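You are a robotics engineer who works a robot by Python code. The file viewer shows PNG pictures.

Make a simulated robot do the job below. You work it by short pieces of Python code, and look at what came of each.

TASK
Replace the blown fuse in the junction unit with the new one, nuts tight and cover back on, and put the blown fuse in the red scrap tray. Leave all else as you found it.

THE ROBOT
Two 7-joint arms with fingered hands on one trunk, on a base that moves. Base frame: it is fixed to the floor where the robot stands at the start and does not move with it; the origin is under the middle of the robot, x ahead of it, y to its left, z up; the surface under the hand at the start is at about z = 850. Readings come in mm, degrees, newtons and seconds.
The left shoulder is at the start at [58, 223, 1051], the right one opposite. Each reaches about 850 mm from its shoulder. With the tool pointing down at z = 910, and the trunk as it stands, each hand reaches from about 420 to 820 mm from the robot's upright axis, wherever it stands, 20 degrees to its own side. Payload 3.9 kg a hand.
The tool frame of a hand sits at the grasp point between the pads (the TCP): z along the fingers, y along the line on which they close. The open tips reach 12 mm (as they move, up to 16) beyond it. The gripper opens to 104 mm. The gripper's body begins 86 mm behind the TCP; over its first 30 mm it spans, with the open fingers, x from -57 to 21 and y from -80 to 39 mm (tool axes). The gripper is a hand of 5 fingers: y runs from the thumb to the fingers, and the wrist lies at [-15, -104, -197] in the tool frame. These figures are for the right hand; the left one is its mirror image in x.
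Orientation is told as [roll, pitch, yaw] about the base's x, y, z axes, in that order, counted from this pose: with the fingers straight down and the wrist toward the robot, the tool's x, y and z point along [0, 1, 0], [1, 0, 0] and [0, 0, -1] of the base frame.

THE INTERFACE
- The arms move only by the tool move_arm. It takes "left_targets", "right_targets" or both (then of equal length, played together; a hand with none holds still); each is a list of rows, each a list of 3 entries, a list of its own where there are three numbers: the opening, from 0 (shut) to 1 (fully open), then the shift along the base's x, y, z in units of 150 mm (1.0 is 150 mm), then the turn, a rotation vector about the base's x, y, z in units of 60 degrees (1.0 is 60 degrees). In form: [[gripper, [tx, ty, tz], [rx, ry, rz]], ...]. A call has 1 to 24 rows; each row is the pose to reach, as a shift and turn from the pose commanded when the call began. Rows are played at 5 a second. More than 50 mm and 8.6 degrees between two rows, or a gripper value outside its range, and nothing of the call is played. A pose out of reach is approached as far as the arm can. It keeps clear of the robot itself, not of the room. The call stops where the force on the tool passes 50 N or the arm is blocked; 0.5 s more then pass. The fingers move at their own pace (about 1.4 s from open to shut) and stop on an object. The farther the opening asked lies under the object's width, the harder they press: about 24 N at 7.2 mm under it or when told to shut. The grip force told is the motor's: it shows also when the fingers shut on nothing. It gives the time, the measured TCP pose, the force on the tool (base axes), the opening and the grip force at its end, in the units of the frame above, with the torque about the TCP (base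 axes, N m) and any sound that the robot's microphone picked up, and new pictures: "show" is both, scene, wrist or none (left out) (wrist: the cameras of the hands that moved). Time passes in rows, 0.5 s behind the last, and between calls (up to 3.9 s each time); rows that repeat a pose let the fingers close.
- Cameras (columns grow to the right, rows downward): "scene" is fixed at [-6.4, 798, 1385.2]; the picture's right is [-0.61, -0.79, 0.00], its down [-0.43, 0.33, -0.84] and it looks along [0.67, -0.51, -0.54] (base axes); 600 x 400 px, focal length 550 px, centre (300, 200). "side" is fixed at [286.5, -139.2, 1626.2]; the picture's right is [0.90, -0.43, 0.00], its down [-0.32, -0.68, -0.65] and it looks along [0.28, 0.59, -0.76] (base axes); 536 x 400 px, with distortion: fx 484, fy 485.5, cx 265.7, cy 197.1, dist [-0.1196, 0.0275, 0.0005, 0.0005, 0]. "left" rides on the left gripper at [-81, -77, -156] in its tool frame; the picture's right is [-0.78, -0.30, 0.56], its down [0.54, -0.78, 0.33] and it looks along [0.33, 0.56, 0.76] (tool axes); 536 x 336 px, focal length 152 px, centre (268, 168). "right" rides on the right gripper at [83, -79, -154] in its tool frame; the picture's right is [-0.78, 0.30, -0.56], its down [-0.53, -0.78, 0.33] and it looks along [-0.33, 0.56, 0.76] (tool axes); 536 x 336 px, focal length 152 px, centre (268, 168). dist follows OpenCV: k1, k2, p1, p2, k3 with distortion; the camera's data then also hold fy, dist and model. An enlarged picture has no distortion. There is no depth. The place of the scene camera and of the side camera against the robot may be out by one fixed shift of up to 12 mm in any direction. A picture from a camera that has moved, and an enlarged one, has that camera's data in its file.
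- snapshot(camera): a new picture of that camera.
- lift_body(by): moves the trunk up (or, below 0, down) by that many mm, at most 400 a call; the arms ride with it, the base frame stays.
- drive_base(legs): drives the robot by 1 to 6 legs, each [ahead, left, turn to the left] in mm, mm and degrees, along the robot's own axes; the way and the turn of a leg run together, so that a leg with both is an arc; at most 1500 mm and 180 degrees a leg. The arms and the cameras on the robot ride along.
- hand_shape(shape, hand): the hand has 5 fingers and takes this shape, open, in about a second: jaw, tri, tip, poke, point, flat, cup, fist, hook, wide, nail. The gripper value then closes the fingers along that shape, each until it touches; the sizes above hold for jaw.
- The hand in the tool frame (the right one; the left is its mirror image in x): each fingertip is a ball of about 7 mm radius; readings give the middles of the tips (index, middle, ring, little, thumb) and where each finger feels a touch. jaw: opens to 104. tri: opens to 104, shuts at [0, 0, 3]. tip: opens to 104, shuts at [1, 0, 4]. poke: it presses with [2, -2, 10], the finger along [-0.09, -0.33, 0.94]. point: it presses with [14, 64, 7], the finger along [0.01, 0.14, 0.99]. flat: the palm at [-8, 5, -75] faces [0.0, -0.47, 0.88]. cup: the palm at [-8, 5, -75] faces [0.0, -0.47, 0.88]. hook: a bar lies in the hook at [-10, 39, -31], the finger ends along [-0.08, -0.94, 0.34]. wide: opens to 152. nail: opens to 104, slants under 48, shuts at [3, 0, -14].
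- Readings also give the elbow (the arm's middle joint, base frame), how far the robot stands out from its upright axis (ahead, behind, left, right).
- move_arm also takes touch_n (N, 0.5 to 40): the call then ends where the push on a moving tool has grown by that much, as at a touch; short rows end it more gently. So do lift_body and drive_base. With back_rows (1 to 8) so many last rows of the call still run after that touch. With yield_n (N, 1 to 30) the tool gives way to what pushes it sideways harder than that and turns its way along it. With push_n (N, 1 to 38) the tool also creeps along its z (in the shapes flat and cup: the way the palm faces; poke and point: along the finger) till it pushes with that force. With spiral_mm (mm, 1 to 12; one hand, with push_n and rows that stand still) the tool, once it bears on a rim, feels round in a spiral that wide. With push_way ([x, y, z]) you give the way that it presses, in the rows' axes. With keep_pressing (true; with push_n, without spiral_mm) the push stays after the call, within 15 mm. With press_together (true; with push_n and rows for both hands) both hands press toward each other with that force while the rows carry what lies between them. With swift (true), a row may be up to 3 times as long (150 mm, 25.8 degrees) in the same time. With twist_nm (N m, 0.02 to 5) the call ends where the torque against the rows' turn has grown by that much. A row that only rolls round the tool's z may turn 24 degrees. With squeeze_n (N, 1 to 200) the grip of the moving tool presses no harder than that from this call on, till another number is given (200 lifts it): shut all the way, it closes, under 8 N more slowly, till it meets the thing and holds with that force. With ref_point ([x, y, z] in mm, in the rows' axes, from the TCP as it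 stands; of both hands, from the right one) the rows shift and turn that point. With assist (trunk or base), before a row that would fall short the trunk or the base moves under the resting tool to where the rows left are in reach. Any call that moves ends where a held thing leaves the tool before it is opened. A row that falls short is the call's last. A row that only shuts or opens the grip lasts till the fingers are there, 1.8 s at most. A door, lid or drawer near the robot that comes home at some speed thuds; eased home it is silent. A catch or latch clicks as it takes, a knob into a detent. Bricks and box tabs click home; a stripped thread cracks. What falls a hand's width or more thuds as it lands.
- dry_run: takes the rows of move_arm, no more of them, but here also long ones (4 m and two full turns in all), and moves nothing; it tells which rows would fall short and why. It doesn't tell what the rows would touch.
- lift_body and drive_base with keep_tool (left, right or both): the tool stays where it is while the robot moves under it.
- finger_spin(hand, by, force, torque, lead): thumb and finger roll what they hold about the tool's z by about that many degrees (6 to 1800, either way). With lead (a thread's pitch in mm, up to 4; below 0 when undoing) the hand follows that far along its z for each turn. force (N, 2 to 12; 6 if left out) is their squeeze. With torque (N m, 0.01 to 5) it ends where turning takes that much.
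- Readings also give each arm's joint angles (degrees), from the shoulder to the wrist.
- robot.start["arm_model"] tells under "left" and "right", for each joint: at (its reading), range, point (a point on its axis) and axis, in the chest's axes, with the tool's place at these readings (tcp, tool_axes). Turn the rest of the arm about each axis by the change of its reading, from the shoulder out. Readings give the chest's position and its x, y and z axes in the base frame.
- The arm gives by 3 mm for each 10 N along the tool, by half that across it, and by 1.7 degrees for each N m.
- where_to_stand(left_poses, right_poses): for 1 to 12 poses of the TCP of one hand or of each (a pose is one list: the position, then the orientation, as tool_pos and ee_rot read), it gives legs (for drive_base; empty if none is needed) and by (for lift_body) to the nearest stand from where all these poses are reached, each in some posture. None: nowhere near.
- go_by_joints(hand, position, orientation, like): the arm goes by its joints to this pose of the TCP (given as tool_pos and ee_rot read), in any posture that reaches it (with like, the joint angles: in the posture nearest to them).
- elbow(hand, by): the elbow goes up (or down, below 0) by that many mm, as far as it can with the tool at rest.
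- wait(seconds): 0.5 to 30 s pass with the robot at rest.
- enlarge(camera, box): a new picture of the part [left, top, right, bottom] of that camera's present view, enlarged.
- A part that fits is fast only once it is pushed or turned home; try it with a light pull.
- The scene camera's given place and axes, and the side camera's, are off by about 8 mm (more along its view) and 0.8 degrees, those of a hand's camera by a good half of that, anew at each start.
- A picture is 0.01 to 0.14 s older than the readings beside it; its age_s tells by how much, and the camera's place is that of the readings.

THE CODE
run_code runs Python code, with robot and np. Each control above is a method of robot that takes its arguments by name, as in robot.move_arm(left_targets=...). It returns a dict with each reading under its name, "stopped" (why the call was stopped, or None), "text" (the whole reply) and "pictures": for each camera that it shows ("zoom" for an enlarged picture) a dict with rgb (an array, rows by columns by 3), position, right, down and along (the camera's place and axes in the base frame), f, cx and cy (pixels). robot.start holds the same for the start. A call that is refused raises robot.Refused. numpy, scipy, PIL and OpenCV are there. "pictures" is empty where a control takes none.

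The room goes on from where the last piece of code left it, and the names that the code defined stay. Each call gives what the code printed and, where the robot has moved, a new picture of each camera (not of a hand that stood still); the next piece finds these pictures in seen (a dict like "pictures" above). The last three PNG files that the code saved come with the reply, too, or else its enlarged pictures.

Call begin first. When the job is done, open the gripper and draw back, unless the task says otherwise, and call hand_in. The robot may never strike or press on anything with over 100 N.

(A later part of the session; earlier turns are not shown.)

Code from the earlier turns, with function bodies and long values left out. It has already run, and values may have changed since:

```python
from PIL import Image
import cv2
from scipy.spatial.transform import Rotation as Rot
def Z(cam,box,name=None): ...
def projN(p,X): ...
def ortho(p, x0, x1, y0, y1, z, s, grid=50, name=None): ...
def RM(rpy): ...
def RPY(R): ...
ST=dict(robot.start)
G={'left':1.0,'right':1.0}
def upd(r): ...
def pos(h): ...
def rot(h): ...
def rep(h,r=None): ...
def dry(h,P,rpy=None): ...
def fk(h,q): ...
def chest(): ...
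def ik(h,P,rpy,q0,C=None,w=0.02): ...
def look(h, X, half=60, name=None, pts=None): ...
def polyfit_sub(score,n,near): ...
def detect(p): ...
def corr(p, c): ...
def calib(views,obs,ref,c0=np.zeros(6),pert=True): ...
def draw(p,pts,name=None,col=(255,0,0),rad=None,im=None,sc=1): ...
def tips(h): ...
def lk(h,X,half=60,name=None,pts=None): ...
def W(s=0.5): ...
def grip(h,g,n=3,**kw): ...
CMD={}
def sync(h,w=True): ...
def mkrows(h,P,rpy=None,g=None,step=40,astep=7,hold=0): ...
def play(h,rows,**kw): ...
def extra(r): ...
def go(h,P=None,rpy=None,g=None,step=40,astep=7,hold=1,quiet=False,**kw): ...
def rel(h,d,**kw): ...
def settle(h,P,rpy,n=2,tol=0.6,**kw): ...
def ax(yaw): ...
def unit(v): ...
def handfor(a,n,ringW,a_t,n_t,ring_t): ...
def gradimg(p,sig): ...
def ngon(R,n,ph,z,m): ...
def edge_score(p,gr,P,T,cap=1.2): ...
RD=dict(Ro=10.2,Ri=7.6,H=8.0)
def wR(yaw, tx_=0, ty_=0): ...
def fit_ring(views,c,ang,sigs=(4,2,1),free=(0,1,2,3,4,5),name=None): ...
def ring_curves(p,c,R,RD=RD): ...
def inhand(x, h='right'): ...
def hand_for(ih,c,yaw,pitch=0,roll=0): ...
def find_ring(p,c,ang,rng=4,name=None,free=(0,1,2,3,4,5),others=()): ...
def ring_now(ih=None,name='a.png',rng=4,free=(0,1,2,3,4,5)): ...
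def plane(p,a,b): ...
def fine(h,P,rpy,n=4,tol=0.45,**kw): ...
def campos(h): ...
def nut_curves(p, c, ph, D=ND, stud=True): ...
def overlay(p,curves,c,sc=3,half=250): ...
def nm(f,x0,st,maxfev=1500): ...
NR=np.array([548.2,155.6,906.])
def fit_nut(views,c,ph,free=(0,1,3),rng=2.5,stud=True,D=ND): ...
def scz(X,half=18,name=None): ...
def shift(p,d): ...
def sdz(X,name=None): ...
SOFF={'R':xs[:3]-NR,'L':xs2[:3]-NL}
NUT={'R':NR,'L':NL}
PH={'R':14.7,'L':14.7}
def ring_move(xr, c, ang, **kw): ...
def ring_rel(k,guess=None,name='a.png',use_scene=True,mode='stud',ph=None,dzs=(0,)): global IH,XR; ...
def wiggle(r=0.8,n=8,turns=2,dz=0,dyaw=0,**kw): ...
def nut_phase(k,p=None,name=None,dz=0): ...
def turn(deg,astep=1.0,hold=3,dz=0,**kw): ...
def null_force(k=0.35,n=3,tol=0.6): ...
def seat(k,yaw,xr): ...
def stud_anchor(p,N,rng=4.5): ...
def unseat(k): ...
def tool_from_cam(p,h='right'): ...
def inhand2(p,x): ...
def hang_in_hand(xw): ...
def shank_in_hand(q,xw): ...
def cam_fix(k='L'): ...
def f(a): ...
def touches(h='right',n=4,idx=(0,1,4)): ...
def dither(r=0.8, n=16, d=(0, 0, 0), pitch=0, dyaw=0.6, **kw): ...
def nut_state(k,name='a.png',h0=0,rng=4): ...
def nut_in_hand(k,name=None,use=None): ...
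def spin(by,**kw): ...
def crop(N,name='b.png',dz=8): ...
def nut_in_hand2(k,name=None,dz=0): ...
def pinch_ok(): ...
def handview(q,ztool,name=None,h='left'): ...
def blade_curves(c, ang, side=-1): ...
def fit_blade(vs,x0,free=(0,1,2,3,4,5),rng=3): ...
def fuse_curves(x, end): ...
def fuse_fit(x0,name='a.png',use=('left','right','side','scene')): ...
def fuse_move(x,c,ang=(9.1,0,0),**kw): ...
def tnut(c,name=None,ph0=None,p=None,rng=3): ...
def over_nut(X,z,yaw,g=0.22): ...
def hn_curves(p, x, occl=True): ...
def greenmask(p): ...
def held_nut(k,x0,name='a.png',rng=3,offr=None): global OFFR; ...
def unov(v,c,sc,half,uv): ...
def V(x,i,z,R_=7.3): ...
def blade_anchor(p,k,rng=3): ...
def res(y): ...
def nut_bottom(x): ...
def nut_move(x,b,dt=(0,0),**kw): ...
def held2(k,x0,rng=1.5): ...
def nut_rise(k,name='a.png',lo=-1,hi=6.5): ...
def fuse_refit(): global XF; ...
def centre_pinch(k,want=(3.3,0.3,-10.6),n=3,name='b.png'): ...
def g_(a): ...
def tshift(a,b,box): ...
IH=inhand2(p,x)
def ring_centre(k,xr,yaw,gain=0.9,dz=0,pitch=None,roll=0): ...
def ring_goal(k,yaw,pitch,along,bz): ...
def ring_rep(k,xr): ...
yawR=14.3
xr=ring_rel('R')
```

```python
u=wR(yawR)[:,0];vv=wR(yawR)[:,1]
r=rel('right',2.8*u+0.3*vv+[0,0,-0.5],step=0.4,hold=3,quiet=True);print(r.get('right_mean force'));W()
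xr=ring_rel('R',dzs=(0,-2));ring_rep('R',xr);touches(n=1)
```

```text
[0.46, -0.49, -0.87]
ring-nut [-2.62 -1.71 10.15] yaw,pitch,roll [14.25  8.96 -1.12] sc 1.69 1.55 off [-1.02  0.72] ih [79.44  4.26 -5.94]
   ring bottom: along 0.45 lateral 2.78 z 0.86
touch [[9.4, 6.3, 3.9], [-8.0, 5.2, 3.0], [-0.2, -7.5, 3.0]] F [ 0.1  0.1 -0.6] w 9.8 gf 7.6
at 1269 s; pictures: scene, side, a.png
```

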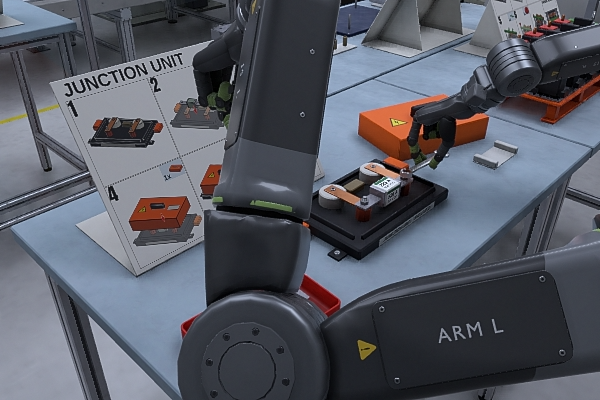

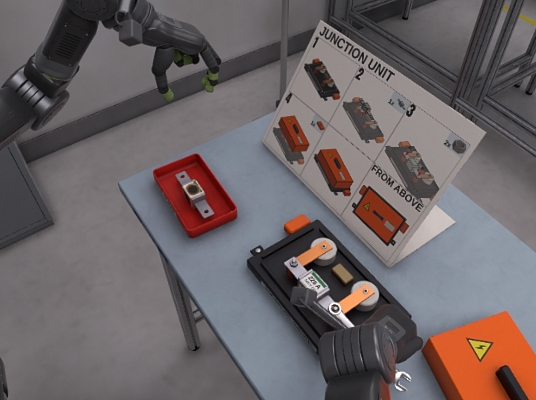

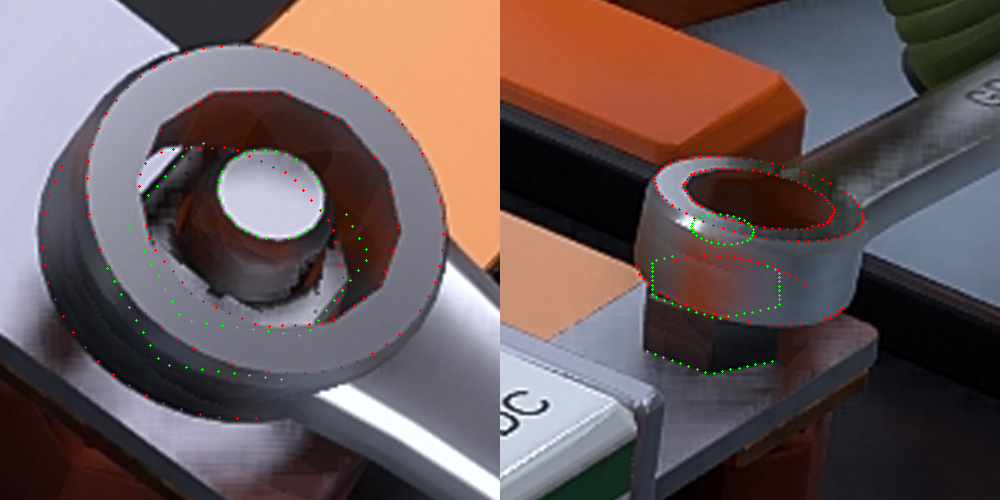

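```python
ring_move(xr,NR+[0,0,13.5],[yawR,0,0],quiet=True,step=1.5,astep=1.5)
xr=ring_rel('R',name=None);ring_rep('R',xr)
grip('right',0.0,n=3,squeeze_n=11);W()
for i in range(3):
    xr=ring_rel('R',name=None);ring_rep('R',xr);print(ST['right_grip_width'],pos('right'))
    if i==0: W(1.0)
    if i==1: play('right',[[0.0,[0,0,0],[0,0,0]]]*3);W()
xr=ring_rel('R')
```

```text
ring-nut [0.07 0.9  9.27] yaw,pitch,roll [15.48 -3.01 -1.43] sc 2.25 1.54 off [-0.25  1.83] ih [80.24  4.32 -2.33]
   ring bottom: along 0.35 lateral -0.55 z -0.12
right t 1272.9 pos [568.7  80.7 920. ] rot [-5.1, 0.3, 18.0] F [0.2, 0.0, -0.5] M [-0.02, 0.0, -0.01] w 8.5 gf 11.1 stop: None
   > left_mean force: [-0.04, -0.05, -0.48]
   > right_mean force: [-0.22, 0.14, -0.87]
   > right_touch: [[9.4, 6.1, 3.3], [-9.4, 5.4, 3.9], -, -, [0.0, -8.6, 3.0]]
ring-nut [0.48 0.89 9.29] yaw,pitch,roll [16.13 -2.57  0.28] sc 2.41 1.51 off [-0.29  1.85] ih [80.23  4.7  -2.36]
   ring bottom: along 0.30 lateral -0.66 z -0.10
8.4 [568.7  80.7 920.1]
ring-nut [0.46 0.95 9.28] yaw,pitch,roll [16.33 -2.47 -1.06] sc 2.41 1.47 off [-0.26  1.81] ih [80.15  4.68 -2.34]
   ring bottom: along 0.37 lateral -0.88 z -0.11
8.4 [568.7  80.8 920.1]
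ring-nut [0.48 0.91 9.29] yaw,pitch,roll [15.46 -2.56  0.28] sc 2.40 1.50 off [-0.28  1.83] ih [80.23  4.71 -2.35]
   ring bottom: along 0.33 lateral -0.66 z -0.10
8.4 [568.7  80.7 920.1]
ring-nut [0.47 0.91 9.29] yaw,pitch,roll [15.65 -2.55  0.28] sc 2.41 1.51 off [-0.28  1.83] ih [80.23  4.7  -2.35]
at 1276 s; pictures: scene, right, side, a.png
```

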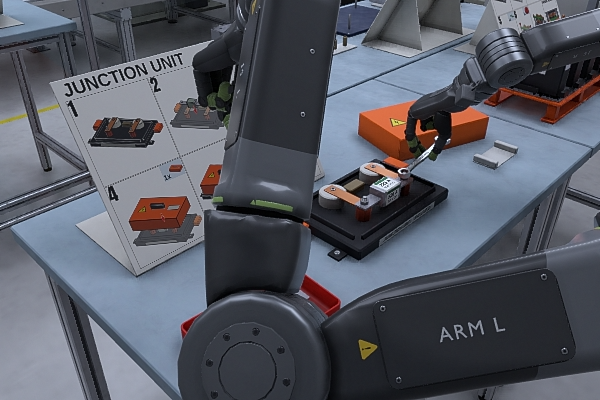

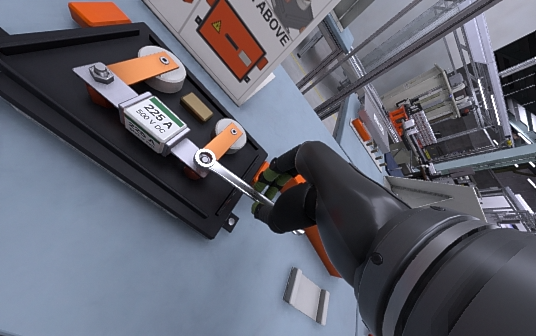

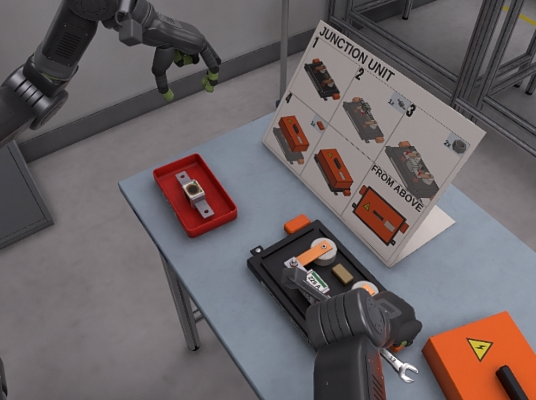

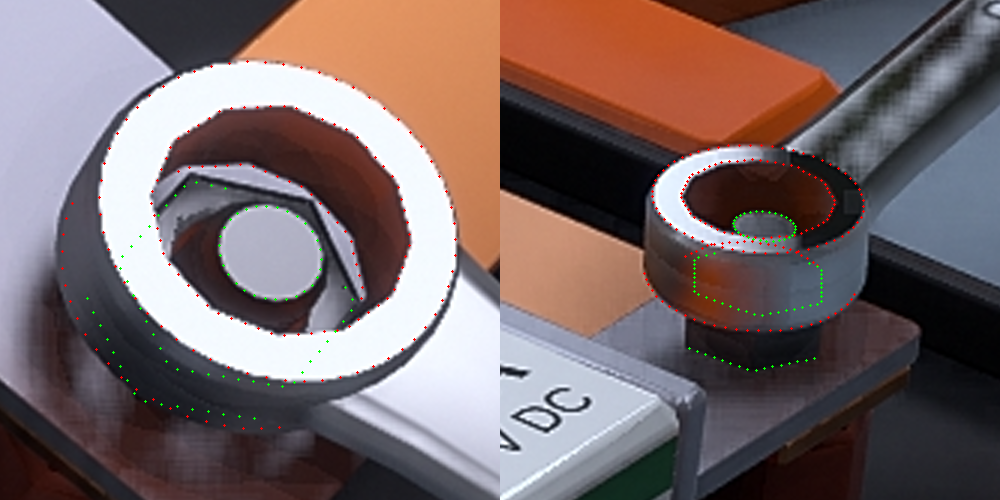

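```python
def nudge(k,xr,yaw,n=6,dz0=0,gain=0.7):
    for i in range(n):
        v=ring_rep(k,xr)
        if v[2]<-1.5: break
        Rz=wR(xr[3]);d=-(Rz@np.r_[v[:2],0])*gain
        dy=np.clip((yaw-xr[3])*0.5,-0.7,0.7)
        P0,Rc=CMD['right'];arm=Rc@IH[0];dR=Rot.from_euler('z',dy,degrees=True).as_matrix()
        go('right',P0+arm-dR@arm+d+[0,0,dz0 if i==0 else 0],dR@Rc,step=0.3,hold=1,quiet=True);W()
        xr=ring_rel(k,dzs=(0,-3))
    return xr
xr=nudge('R',xr,14.3,n=5,dz0=-1.5);ring_rep('R',xr)
```

```text
ring bottom: along 0.34 lateral -0.66 z -0.10
ring-nut [0.35 0.78 9.08] yaw,pitch,roll [14.88 -2.06  0.07] sc 2.44 1.51 off [-0.72  1.06] ih [80.48  4.77 -3.18]
   ring bottom: along 0.33 lateral -0.53 z -0.31
ring-nut [-1.68 -0.9   9.76] yaw,pitch,roll [13.5  -1.3   0.97] sc 2.31 1.55 off [-0.46  1.15] ih [80.59  4.52 -2.07]
   ring bottom: along -0.70 lateral 2.01 z 0.37
ring-nut [-0.43 -0.08 10.24] yaw,pitch,roll [16.99 -1.66 -0.38] sc 2.36 1.58 off [-0.08  2.44] ih [82.78  5.2  -2.92]
   ring bottom: along -0.22 lateral 0.38 z 0.85
ring-nut [1.48 0.57 9.4 ] yaw,pitch,roll [14.32 -1.62 -0.73] sc 2.41 1.46 off [0.13 2.35] ih [80.86  6.57 -3.74]
   ring bottom: along -0.09 lateral -1.70 z 0.00
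ring-nut [1.28 0.51 9.45] yaw,pitch,roll [13.74 -1.85 -0.8 ] sc 2.40 1.50 off [-0.92  1.24] ih [80.05  4.69 -3.01]
   ring bottom: along -0.11 lateral -1.50 z 0.06
at 1285 s; pictures: scene, side, a.png
```

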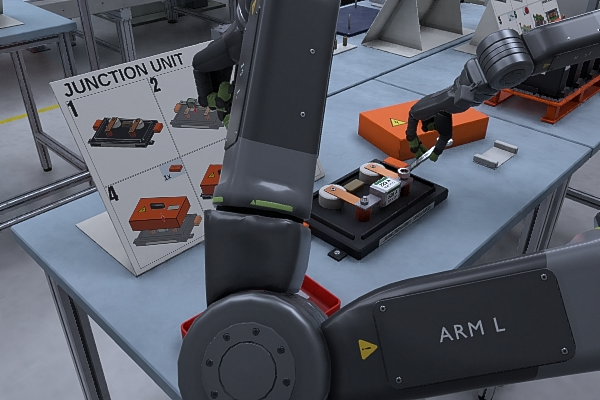

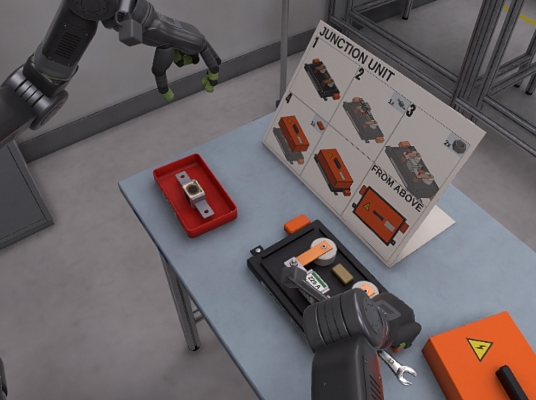

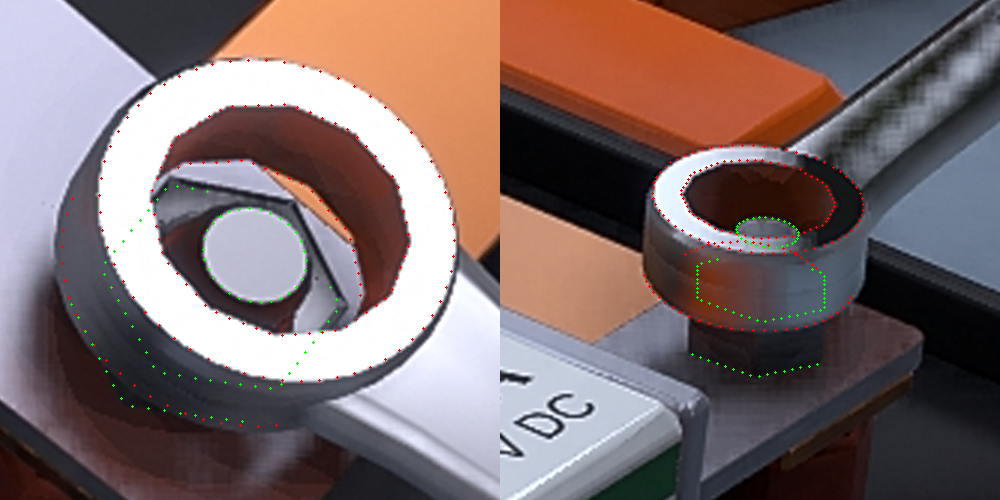

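```python
ring_move(xr,ring_goal('R',yawR,-12,1.3,3.0),[yawR,-12,0],quiet=True,step=2,astep=1.5);rep('right')
xr=ring_rel('R',name='b.png');ring_rep('R',xr)
ring_move(xr,ring_goal('R',yawR,-12,1.3,-3.5),[yawR,-12.5,0],quiet=True,step=0.8,astep=1)
xr=ring_rel('R',dzs=(0,2.5));ring_rep('R',xr);touches(n=1)
```

```text
right t 1287.7 pos [563.3  83.5 935.1] rot [-15.1, 1.6, 16.9] F [0.2, 0.6, -0.9] M [0.02, 0.01, 0.02] w 8.6 gf 11.4 stop: None
ring-nut [-1.81  3.5   9.33] yaw,pitch,roll [ 12.79 -12.99  -0.2 ] sc 2.07 1.34 off [-0.33  1.01] ih [80.71  6.33 -1.48]
   ring bottom: along 1.70 lateral 0.95 z 0.17
ring-nut [-1.3  3.4  9.4] yaw,pitch,roll [ 15.15 -10.17   0.82] sc 1.99 1.33 off [1.32 0.34] ih [79.13  5.67 -3.95]
   ring bottom: along 1.96 lateral 0.50 z 0.15
touch [[9.0, 6.4, 3.2], [-7.8, 5.3, 4.1], [0.5, -8.1, 3.2]] F [-0.3 -0.1 -0.9] w 8.0 gf 10.8
at 1291 s; pictures: scene, right, side, b.png, a.png
```

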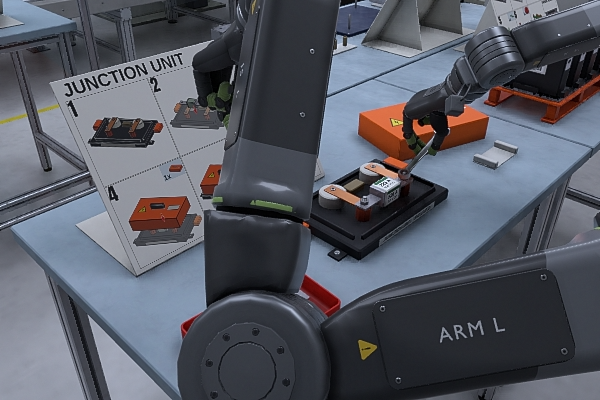

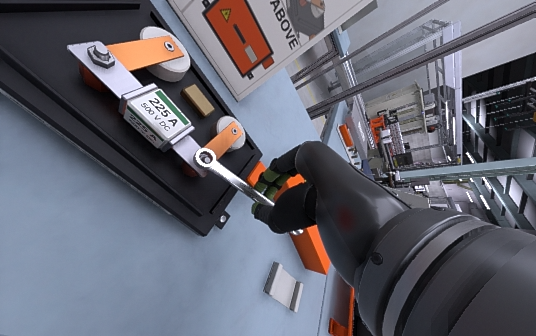

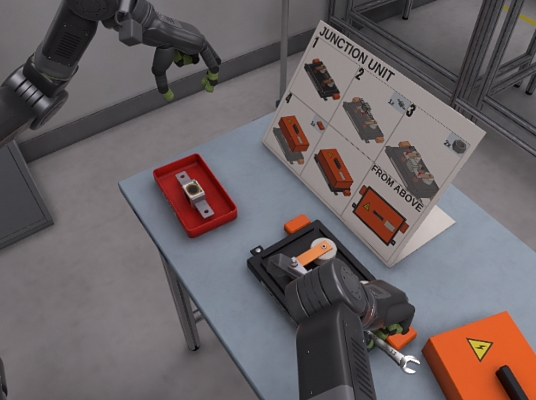

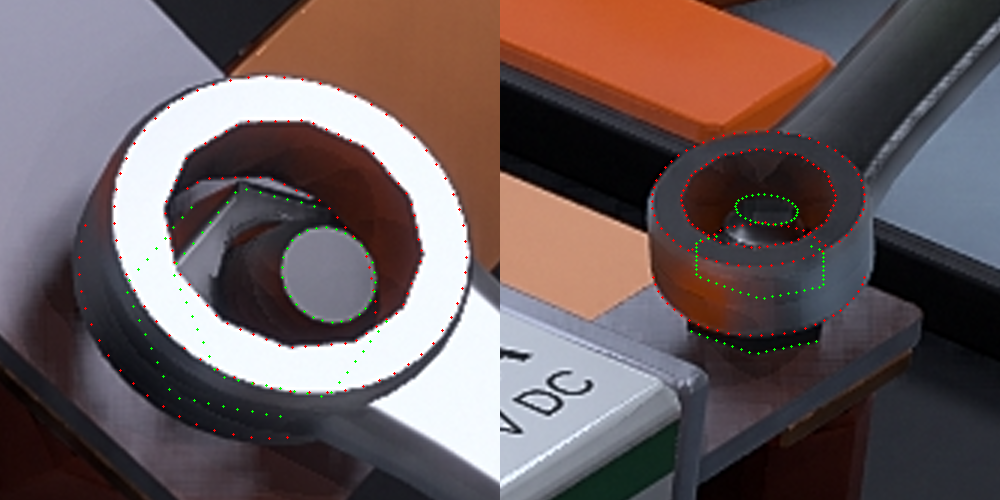

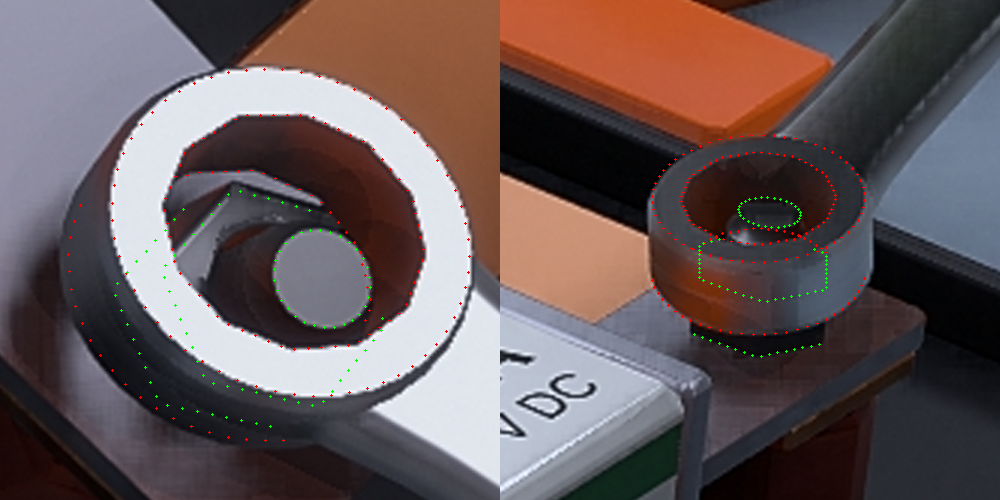

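```python
r=rel('right',-3.2*u-0.4*vv+[0,0,-1.0],step=0.3,hold=3,quiet=True);print(r.get('right_mean force'));W()
xr=ring_rel('R',dzs=(0,-2));ring_rep('R',xr);touches(n=1)
```

```text
[0.14, -0.21, -0.28]
ring-nut [ 0.26  0.77 10.15] yaw,pitch,roll [17.21 -9.01  0.43] sc 1.96 1.39 off [-0.43  0.25] ih [79.34  5.1  -7.04]
   ring bottom: along -0.81 lateral -0.41 z 0.87
touch [[9.4, 6.5, 3.8], [-7.7, 5.1, 2.7], [0.4, -8.3, 2.9]] F [ 0.1  0.1 -0.5] w 8.2 gf 11.2
at 1295 s; pictures: scene, right, side, a.png
```

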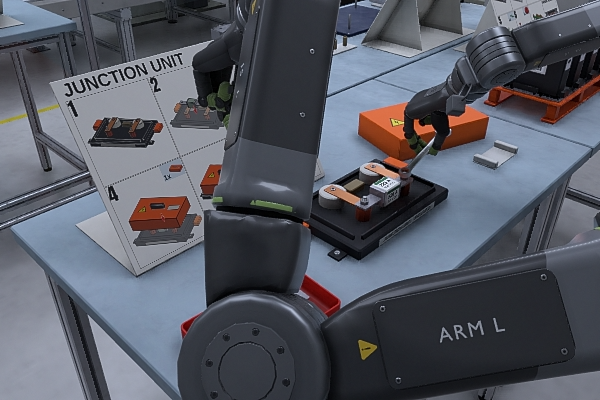

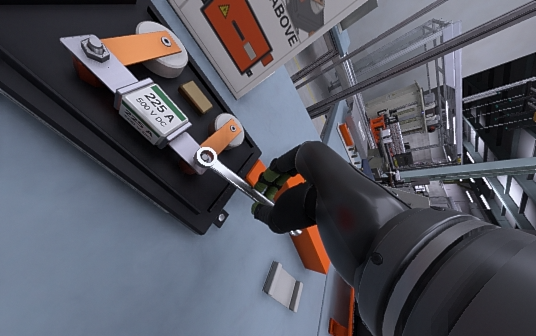

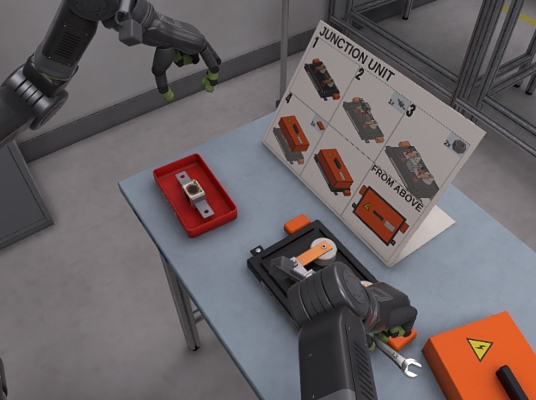

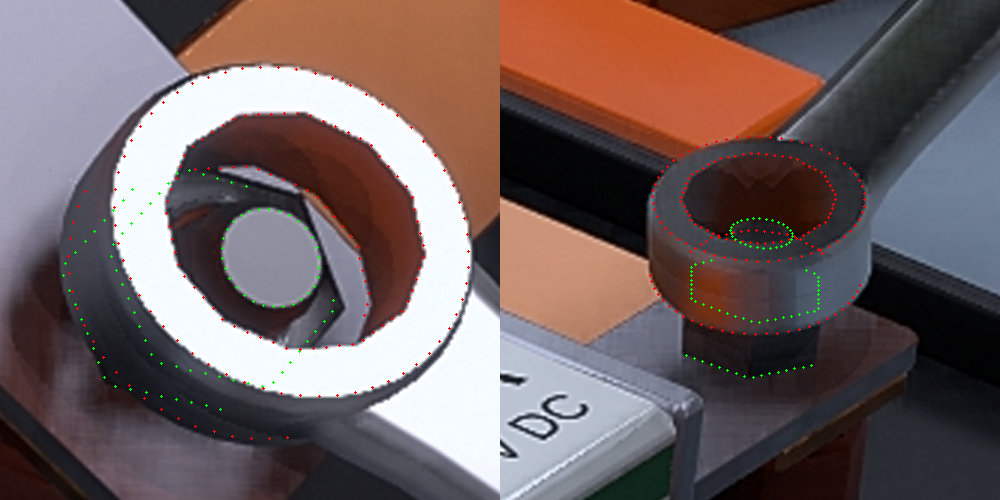

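```python
ring_move(xr,NR+[0,0,21],[yawR,5,0],quiet=True,step=2,astep=2);W(2)
xr=ring_rel('R',name='b.png',mode='nut',dzs=(0,-3,-6));ring_rep('R',xr)
ring_move(xr,NR+[0,0,14],[yawR,0,0],quiet=True,step=2,astep=2);W(1)
xr=ring_rel('R',mode='nut');ring_rep('R',xr);touches(n=1);rep('right')
```

```text
ring-nut [ 0.25 -0.01 15.71] yaw,pitch,roll [13.01  0.56  0.35] sc 2.47 0.70 off [0.55 0.96] ih [80.23  5.82 -0.52]
   ring bottom: along 0.02 lateral -0.19 z 6.31
ring-nut [-0.5  -0.23 17.72] yaw,pitch,roll [14.35  2.2  -0.32] sc 2.11 0.62 off [-0.35 -0.23] ih [78.17  4.5  -3.81]
   ring bottom: along 0.27 lateral 0.49 z 8.33
touch [[9.1, 6.1, 2.7], [-8.9, 5.5, 3.5], [0.0, -8.3, 3.0]] F [ 0.4 -0.1 -0.8] w 8.9 gf 11.0
right t 1302.0 pos [565.9  79.  921.6] rot [-1.2, 0.6, 17.0] F [-0.4, -0.2, 0.1] M [-0.02, -0.01, 0.02] w 8.9 gf 11.0 stop: None
at 1302 s; pictures: scene, right, side, b.png, a.png
```

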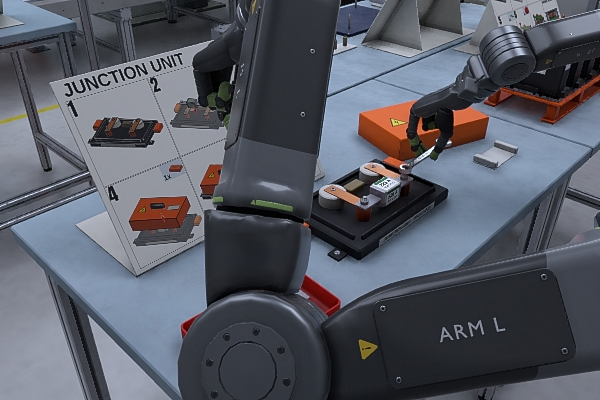

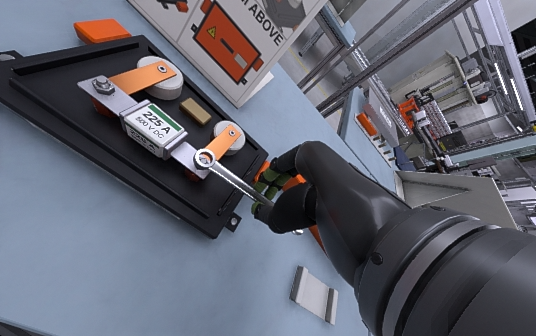

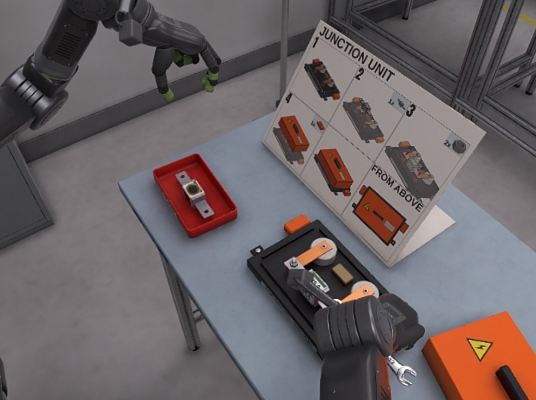

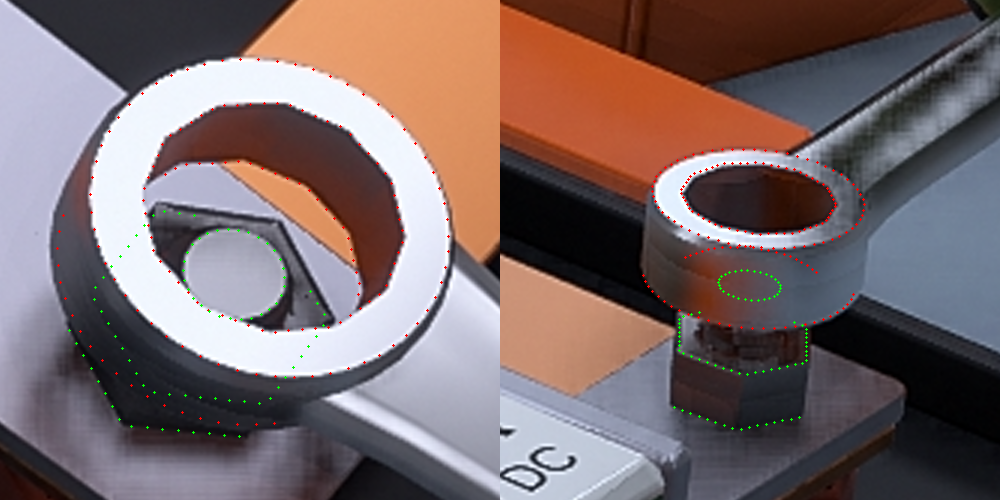

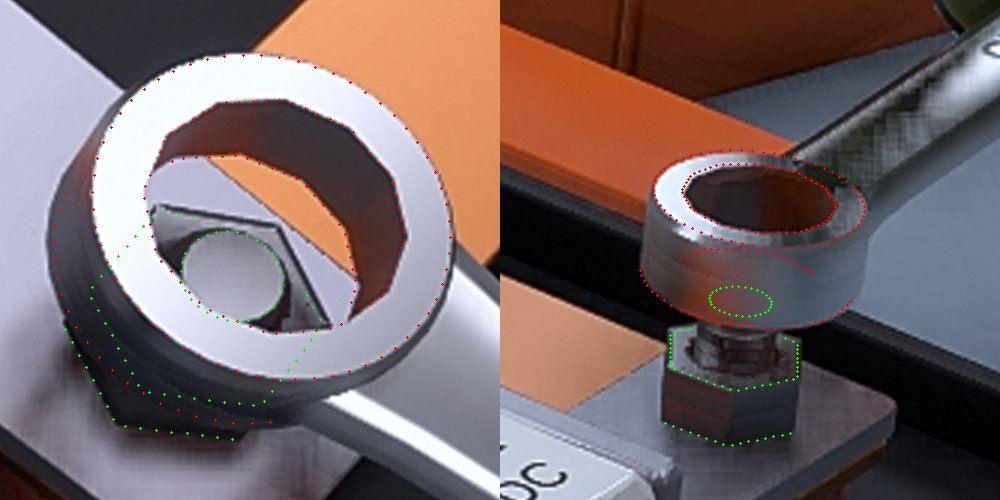

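```python
def spiral_pass(k,xr,yaw,d,ra=0.6,rl=1.2,n=20,nd=6,dyaw=0):
    Rz=wR(yaw);rows=[];P0,Rc=CMD['right'];arm=Rc@IH[0]
    for i in range(1,n+1):
        f=min(1,i/nd);e=min(1,i/3,(n-i)/3)
        o=Rz@np.array([ra*np.sin(2*np.pi*i/n),rl*np.sin(2*np.pi*i/(n/2.5)),0])*e
        dR=Rot.from_euler('z',dyaw*f,degrees=True).as_matrix()
        rows.append([G['right'],((np.array(d)*f+o+arm-dR@arm)/150).tolist(),[0,0,dyaw*f/60]])
    r=play('right',rows+[rows[-1]]*2);print('F',r.get('right_mean force'),r['stopped'] or '')
    xr=ring_rel(k,dzs=(0,-3,3));v=ring_rep(k,xr);return xr,v
ring_move(xr,NR+[0,0,12.5],[yawR,-0.5,0],quiet=True,step=1.5,astep=1)
xr=ring_rel('R',name=None);v=ring_rep('R',xr)
free_z=xr[2]-NR[2]+(IH[0][2]+2.1)   # ring height if it hung as on average
print(free_z)
xr,v=spiral_pass('R',xr,yawR,-wR(yawR)@np.r_[v[:2],0]*0.7+[0,0,4.5-free_z],nd=10)
for i in range(3):
    if v[2]<-1.2: break
    xr,v=spiral_pass('R',xr,yawR,-wR(yawR)@np.r_[v[:2],0]*0.5,dyaw=np.clip((yawR-xr[3])*.4,-.6,.6))
```

```text
ring-nut [-0.33 -0.17 13.07] yaw,pitch,roll [14.6  -0.27  0.2 ] sc 2.46 1.50 off [0.33 1.3 ] ih [81.94  5.48 -4.17]
   ring bottom: along -0.13 lateral 0.40 z 3.67
10.998187152502366
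F [0.3, -0.2, -0.89] 
ring-nut [-1.09 -0.65  9.59] yaw,pitch,roll [12.7   2.24  1.01] sc 2.03 1.56 off [-0.83  0.64] ih [79.08  2.74 -7.69]
   ring bottom: along -0.02 lateral 1.37 z 0.20
F [0.56, -0.01, -0.64] 
ring-nut [-0.81 -0.23  9.73] yaw,pitch,roll [14.27  2.23  1.86] sc 2.12 1.60 off [-0.32  0.69] ih [79.34  3.82 -8.69]
   ring bottom: along 0.35 lateral 1.15 z 0.35
F [-0.1, 0.02, -0.55] 
ring-nut [1.07 0.07 9.42] yaw,pitch,roll [14.18  2.07  0.4 ] sc 2.18 1.53 off [-0.4   0.67] ih [79.45  5.23 -8.1 ]
   ring bottom: along 0.15 lateral -0.99 z 0.02
F [0.43, 0.07, -0.32] 
ring-nut [1.69 0.57 9.33] yaw,pitch,roll [14.3   2.05  1.34] sc 2.22 1.49 off [0.33 0.94] ih [80.03  6.6  -7.71]
   ring bottom: along 0.48 lateral -1.56 z -0.06
at 1322 s; pictures: scene, right, side, a.png
```

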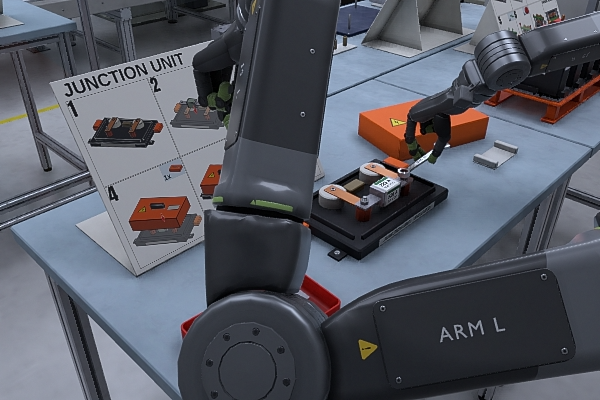

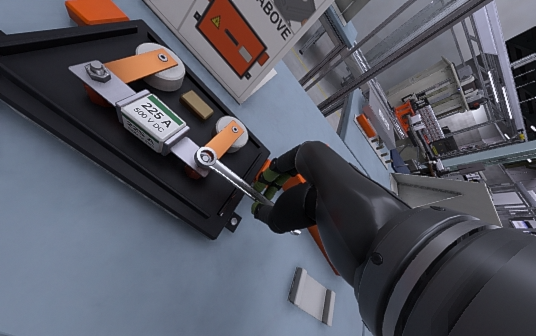

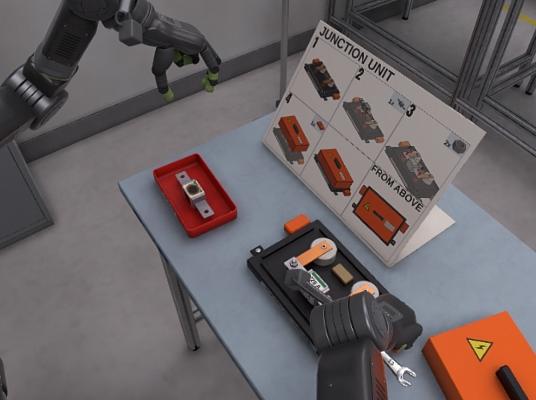

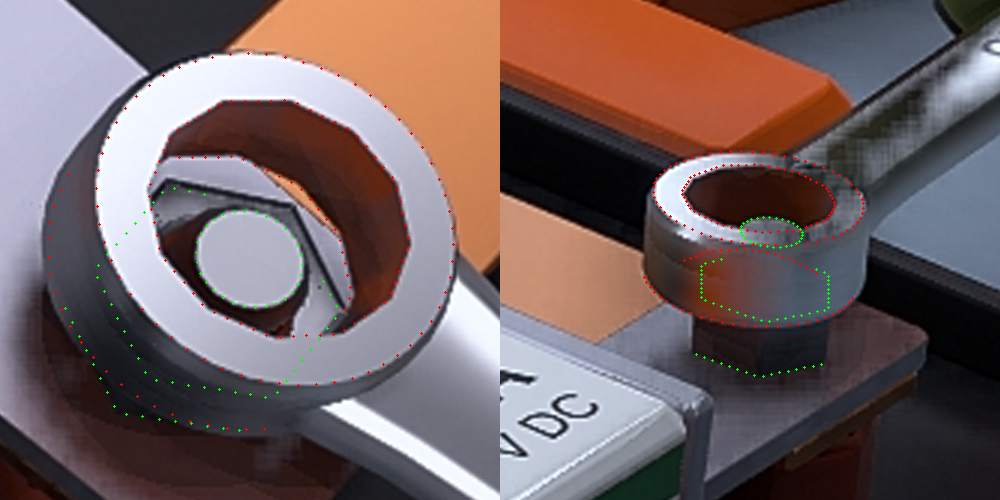

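```python
p=lk('right',NR+[0,0,4],half=10);off,_=stud_anchor(p,NR);q=shift(p,off)
im=ortho(q,NR[0]-12,NR[0]+12,NR[1]-12,NR[1]+12,906,40,0)
for a in np.radians(14.3+np.arange(6)*60): cv2.circle(im,(int(480-40*7.5*np.sin(a)),int(480-40*7.5*np.cos(a))),4,(0,255,0),-1)
Image.fromarray(im).save('a.png')
Z('side',[300,280,380,340],'b.png');
```

```text
at 1322 s; pictures: a.png, b.png
```

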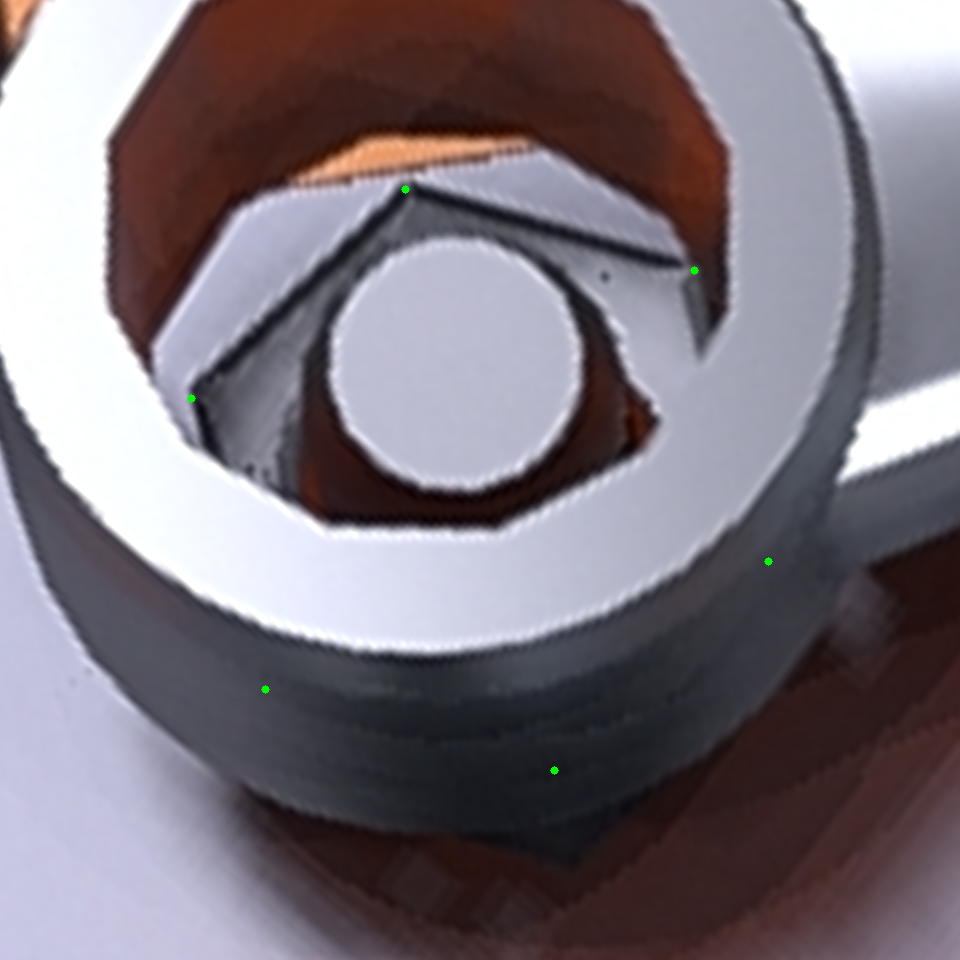

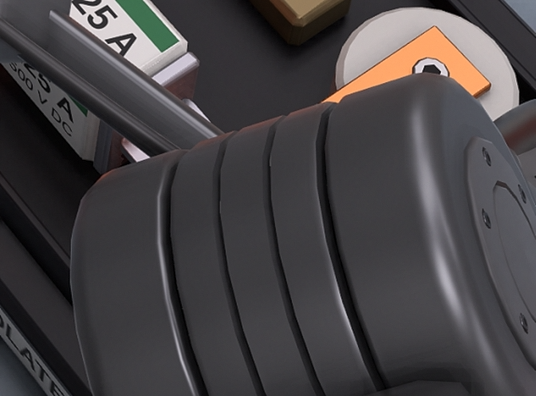

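```python
import time,io,contextlib
def ring_quick(k,xprev):
    global IH,XR
    N=NUT[k];p=lk('right',xprev[:3],half=14);off,sn=stud_anchor(p,N,3.0)
    vs=[shift(p,off),shift(scz(N+[0,0,8]),SOFF[k])]
    grs=[gradimg(v,1.8) for v in vs];R=wR(*xprev[3:]);cs=[ring_curves(v,xprev[:3],R) for v in vs]
    def sc(d): return sum((edge_score(v,g,P+d,T)*w).sum()/w.sum() for v,g,(P,T,w) in zip(vs,grs,cs))
    g=np.arange(-3.5,3.6,.7);best=max((np.array([a,b,c]) for a in g for b in g for c in(-6,-4.5,-3,-2,-1,0,1,2)),key=sc)
    xr,s=fit_ring(vs,xprev[:3]+best,xprev[3:]+[0,np.degrees(best[2]/80),0],sigs=(1.8,1.1))
    IH=inhand(np.r_[xr[:3]+off,xr[3:]]);XR=xr
    v=wR(xr[3]).T@(xr[:3]-9.4*wR(*xr[3:])[:,2]-N)
    return xr,v,s,vs
def hunt(k,xr,yaw,n=10,gain=(0.5,0.45),stop=-0.9):
    v=wR(xr[3]).T@(xr[:3]-9.4*wR(*xr[3:])[:,2]-NUT[k])
    for i in range(n):
        c=-v[:2]*gain
        if np.linalg.norm(c)<0.12: c=c/np.linalg.norm(c)*0.12
        d=wR(yaw)@np.r_[c,0]
        play('right',[[G['right'],(d/150).tolist(),[0,0,0]]]*2)
        xr,v,s,vs=ring_quick(k,xr)
        print('cmd %5.2f %5.2f -> along %5.2f lat %5.2f z %5.2f ypr %.1f %.1f %.1f ihz %.1f sc %.2f'%(*c,*v,*xr[3:],IH[0][2],s))
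        if v[2]<stop or s<1.6 or np.abs(v[:2]).max()>4: break
    Image.fromarray(np.hstack([overlay(w,[ring_curves(w,xr[:3],wR(*xr[3:])),nut_curves(w,NUT[k],PH[k])],xr[:3]-[0,0,6],3,250) for w in vs])).save('a.png')
    return xr,v
t0=time.time();xr,v=hunt('R',xr,yawR,n=12);print(time.time()-t0)
```

```text
cmd -0.24  0.70 -> along  0.22 lat -2.86 z  0.00 ypr 12.6 2.2 1.2 ihz -8.5 sc 2.15
cmd -0.11  1.29 -> along -0.43 lat -2.41 z  0.03 ypr 13.8 2.7 0.4 ihz -8.2 sc 2.19
cmd  0.21  1.08 -> along  0.21 lat -0.99 z -0.00 ypr 14.2 2.2 0.4 ihz -6.9 sc 2.26
cmd -0.11  0.45 -> along -0.12 lat -0.47 z -0.07 ypr 12.0 2.1 0.4 ihz -7.5 sc 2.30
cmd  0.06  0.21 -> along -0.29 lat -0.59 z -0.24 ypr 13.5 2.3 0.3 ihz -7.5 sc 2.23
cmd  0.14  0.27 -> along -0.09 lat -0.49 z -0.03 ypr 13.0 2.3 0.5 ihz -7.9 sc 2.22
cmd  0.04  0.22 -> along  0.12 lat -0.38 z  0.25 ypr 12.5 2.8 0.6 ihz -9.6 sc 2.23
cmd -0.06  0.17 -> along  0.55 lat  1.83 z  0.34 ypr 14.9 3.1 1.1 ihz -9.7 sc 2.10
cmd -0.28 -0.83 -> along  0.44 lat  1.85 z  0.34 ypr 16.0 2.9 1.0 ihz -9.6 sc 2.08
cmd -0.22 -0.83 -> along -0.51 lat  1.22 z  0.28 ypr 16.0 3.6 1.7 ihz -9.1 sc 2.23
cmd  0.25 -0.55 -> along -0.23 lat -0.56 z -0.28 ypr 13.9 2.5 0.7 ihz -7.3 sc 2.21
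cmd  0.11  0.25 -> along -0.37 lat  2.56 z  0.11 ypr 14.4 1.6 -0.0 ihz -7.5 sc 1.93
42.64695382118225
at 1329 s; pictures: scene, side, a.png
```

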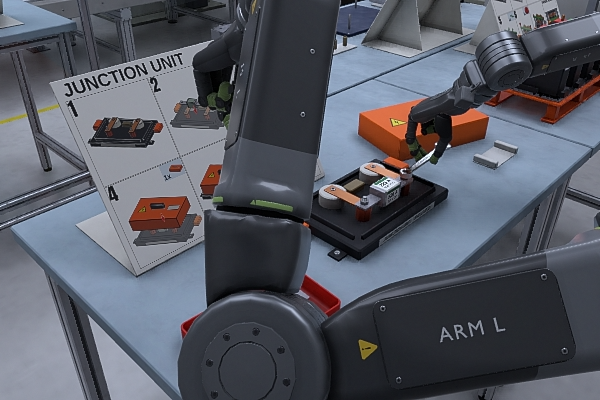

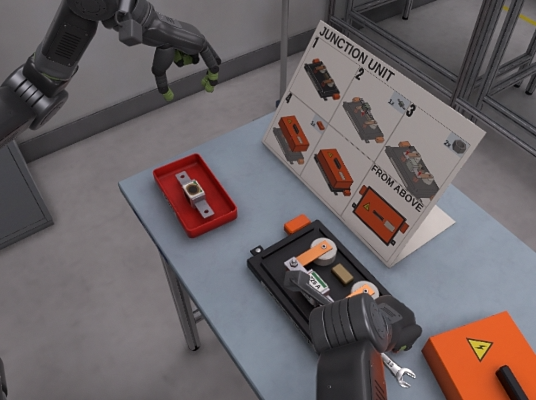

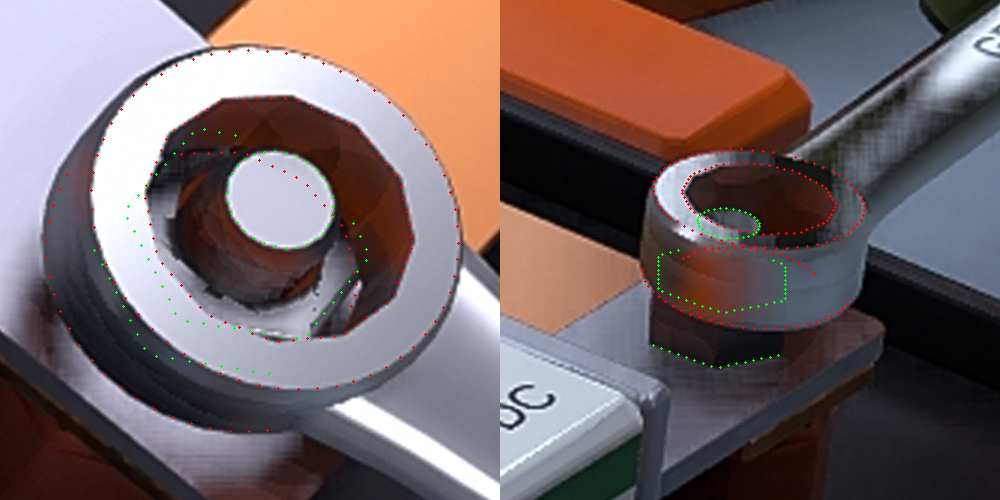

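```python
def hunt(k,xr,yaw,n=10,gain=(0.5,0.45),stop=-0.9,tgt=(0,-0.45),pitch=0.0):
    v=wR(xr[3]).T@(xr[:3]-9.4*wR(*xr[3:])[:,2]-NUT[k])
    for i in range(n):
        e=v[:2]-np.array(tgt);c=-e*gain;dp=np.clip((pitch-xr[4])*.5,-1,1);dr=np.clip(-xr[5]*.25,-.3,.3)
        caught=abs(e[1])<0.3 and abs(e[0])<0.4 and v[2]<0.05
        dy=(0.8 if i%2 else -0.8) if caught else 0
        dR=wR(xr[3]+dy,xr[4]+dp,xr[5]+dr)@wR(*xr[3:]).T;P0,Rc=CMD['right'];arm=Rc@IH[0]-[0,0,9.4]
        d=wR(yaw)@np.r_[c,-0.6 if caught else 0]+arm-dR@arm
        play('right',[[G['right'],(d/150).tolist(),(Rot.from_matrix(dR).as_rotvec(degrees=True)/60).tolist()]]*2)
        xr,v,s,vs=ring_quick(k,xr)
        print('cmd %5.2f %5.2f%s-> along %5.2f lat %5.2f z %5.2f ypr %.1f %.1f %.1f ihz %.1f sc %.2f'%(*c,'*' if caught else ' ',*v,*xr[3:],IH[0][2],s))
        if v[2]<stop or s<1.6 or np.abs(v[:2]).max()>4 or IH[0][2]<-12: break
    Image.fromarray(np.hstack([overlay(w,[ring_curves(w,xr[:3],wR(*xr[3:])),nut_curves(w,NUT[k],PH[k])],xr[:3]-[0,0,6],3,250) for w in vs])).save('a.png')
    return xr,v
xr,v=hunt('R',xr,yawR,n=14);rep('right')
```

```text
cmd  0.19 -1.36 -> along -0.04 lat  1.25 z -0.08 ypr 15.2 1.0 -0.4 ihz -6.6 sc 2.23
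cmd  0.02 -0.76 -> along  0.20 lat  0.48 z -0.07 ypr 15.1 -0.2 0.3 ihz -6.9 sc 2.12
cmd -0.10 -0.42 -> along  0.01 lat -0.35 z -0.12 ypr 17.0 0.9 -1.7 ihz -6.4 sc 2.22
cmd -0.01 -0.05*-> along -0.26 lat -1.19 z -0.15 ypr 14.3 0.5 -0.4 ihz -7.8 sc 2.29
cmd  0.13  0.33 -> along  0.31 lat -1.18 z -0.13 ypr 15.0 0.6 -0.4 ihz -8.1 sc 2.34
cmd -0.16  0.33 -> along  0.06 lat -1.35 z -0.26 ypr 15.2 0.0 -0.0 ihz -8.3 sc 2.29
cmd -0.03  0.41 -> along  0.10 lat -0.83 z -0.22 ypr 15.2 -0.0 -0.5 ihz -9.2 sc 2.30
cmd -0.05  0.17 -> along  0.00 lat -0.60 z -0.23 ypr 14.4 0.1 -0.7 ihz -9.4 sc 2.28
cmd -0.00  0.07*-> along -0.07 lat -0.43 z -0.20 ypr 15.8 0.4 -0.9 ihz -9.0 sc 2.28
cmd  0.04 -0.01*-> along  0.34 lat -0.77 z -0.00 ypr 14.5 1.0 -0.5 ihz -9.7 sc 2.07
cmd -0.17  0.14 -> along  0.02 lat -1.01 z -0.27 ypr 15.9 0.4 0.9 ihz -9.2 sc 2.31
cmd -0.01  0.25 -> along -0.41 lat -0.58 z  0.03 ypr 16.6 -0.0 0.7 ihz -9.4 sc 2.34
cmd  0.21  0.06 -> along -0.46 lat -0.53 z -0.04 ypr 15.5 -0.0 0.5 ihz -9.2 sc 2.34
cmd  0.23  0.04 -> along  0.09 lat -0.67 z -0.22 ypr 15.9 0.1 0.4 ihz -9.0 sc 2.28
right t 1337.0 pos [567.6  79.6 916.1] rot [-7.0, 2.0, 18.3] F [-0.5, 0.2, 0.2] M [0.03, 0.02, 0.02] w 8.9 gf 11.5 stop: None
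at 1337 s; pictures: scene, right, side, a.png
```

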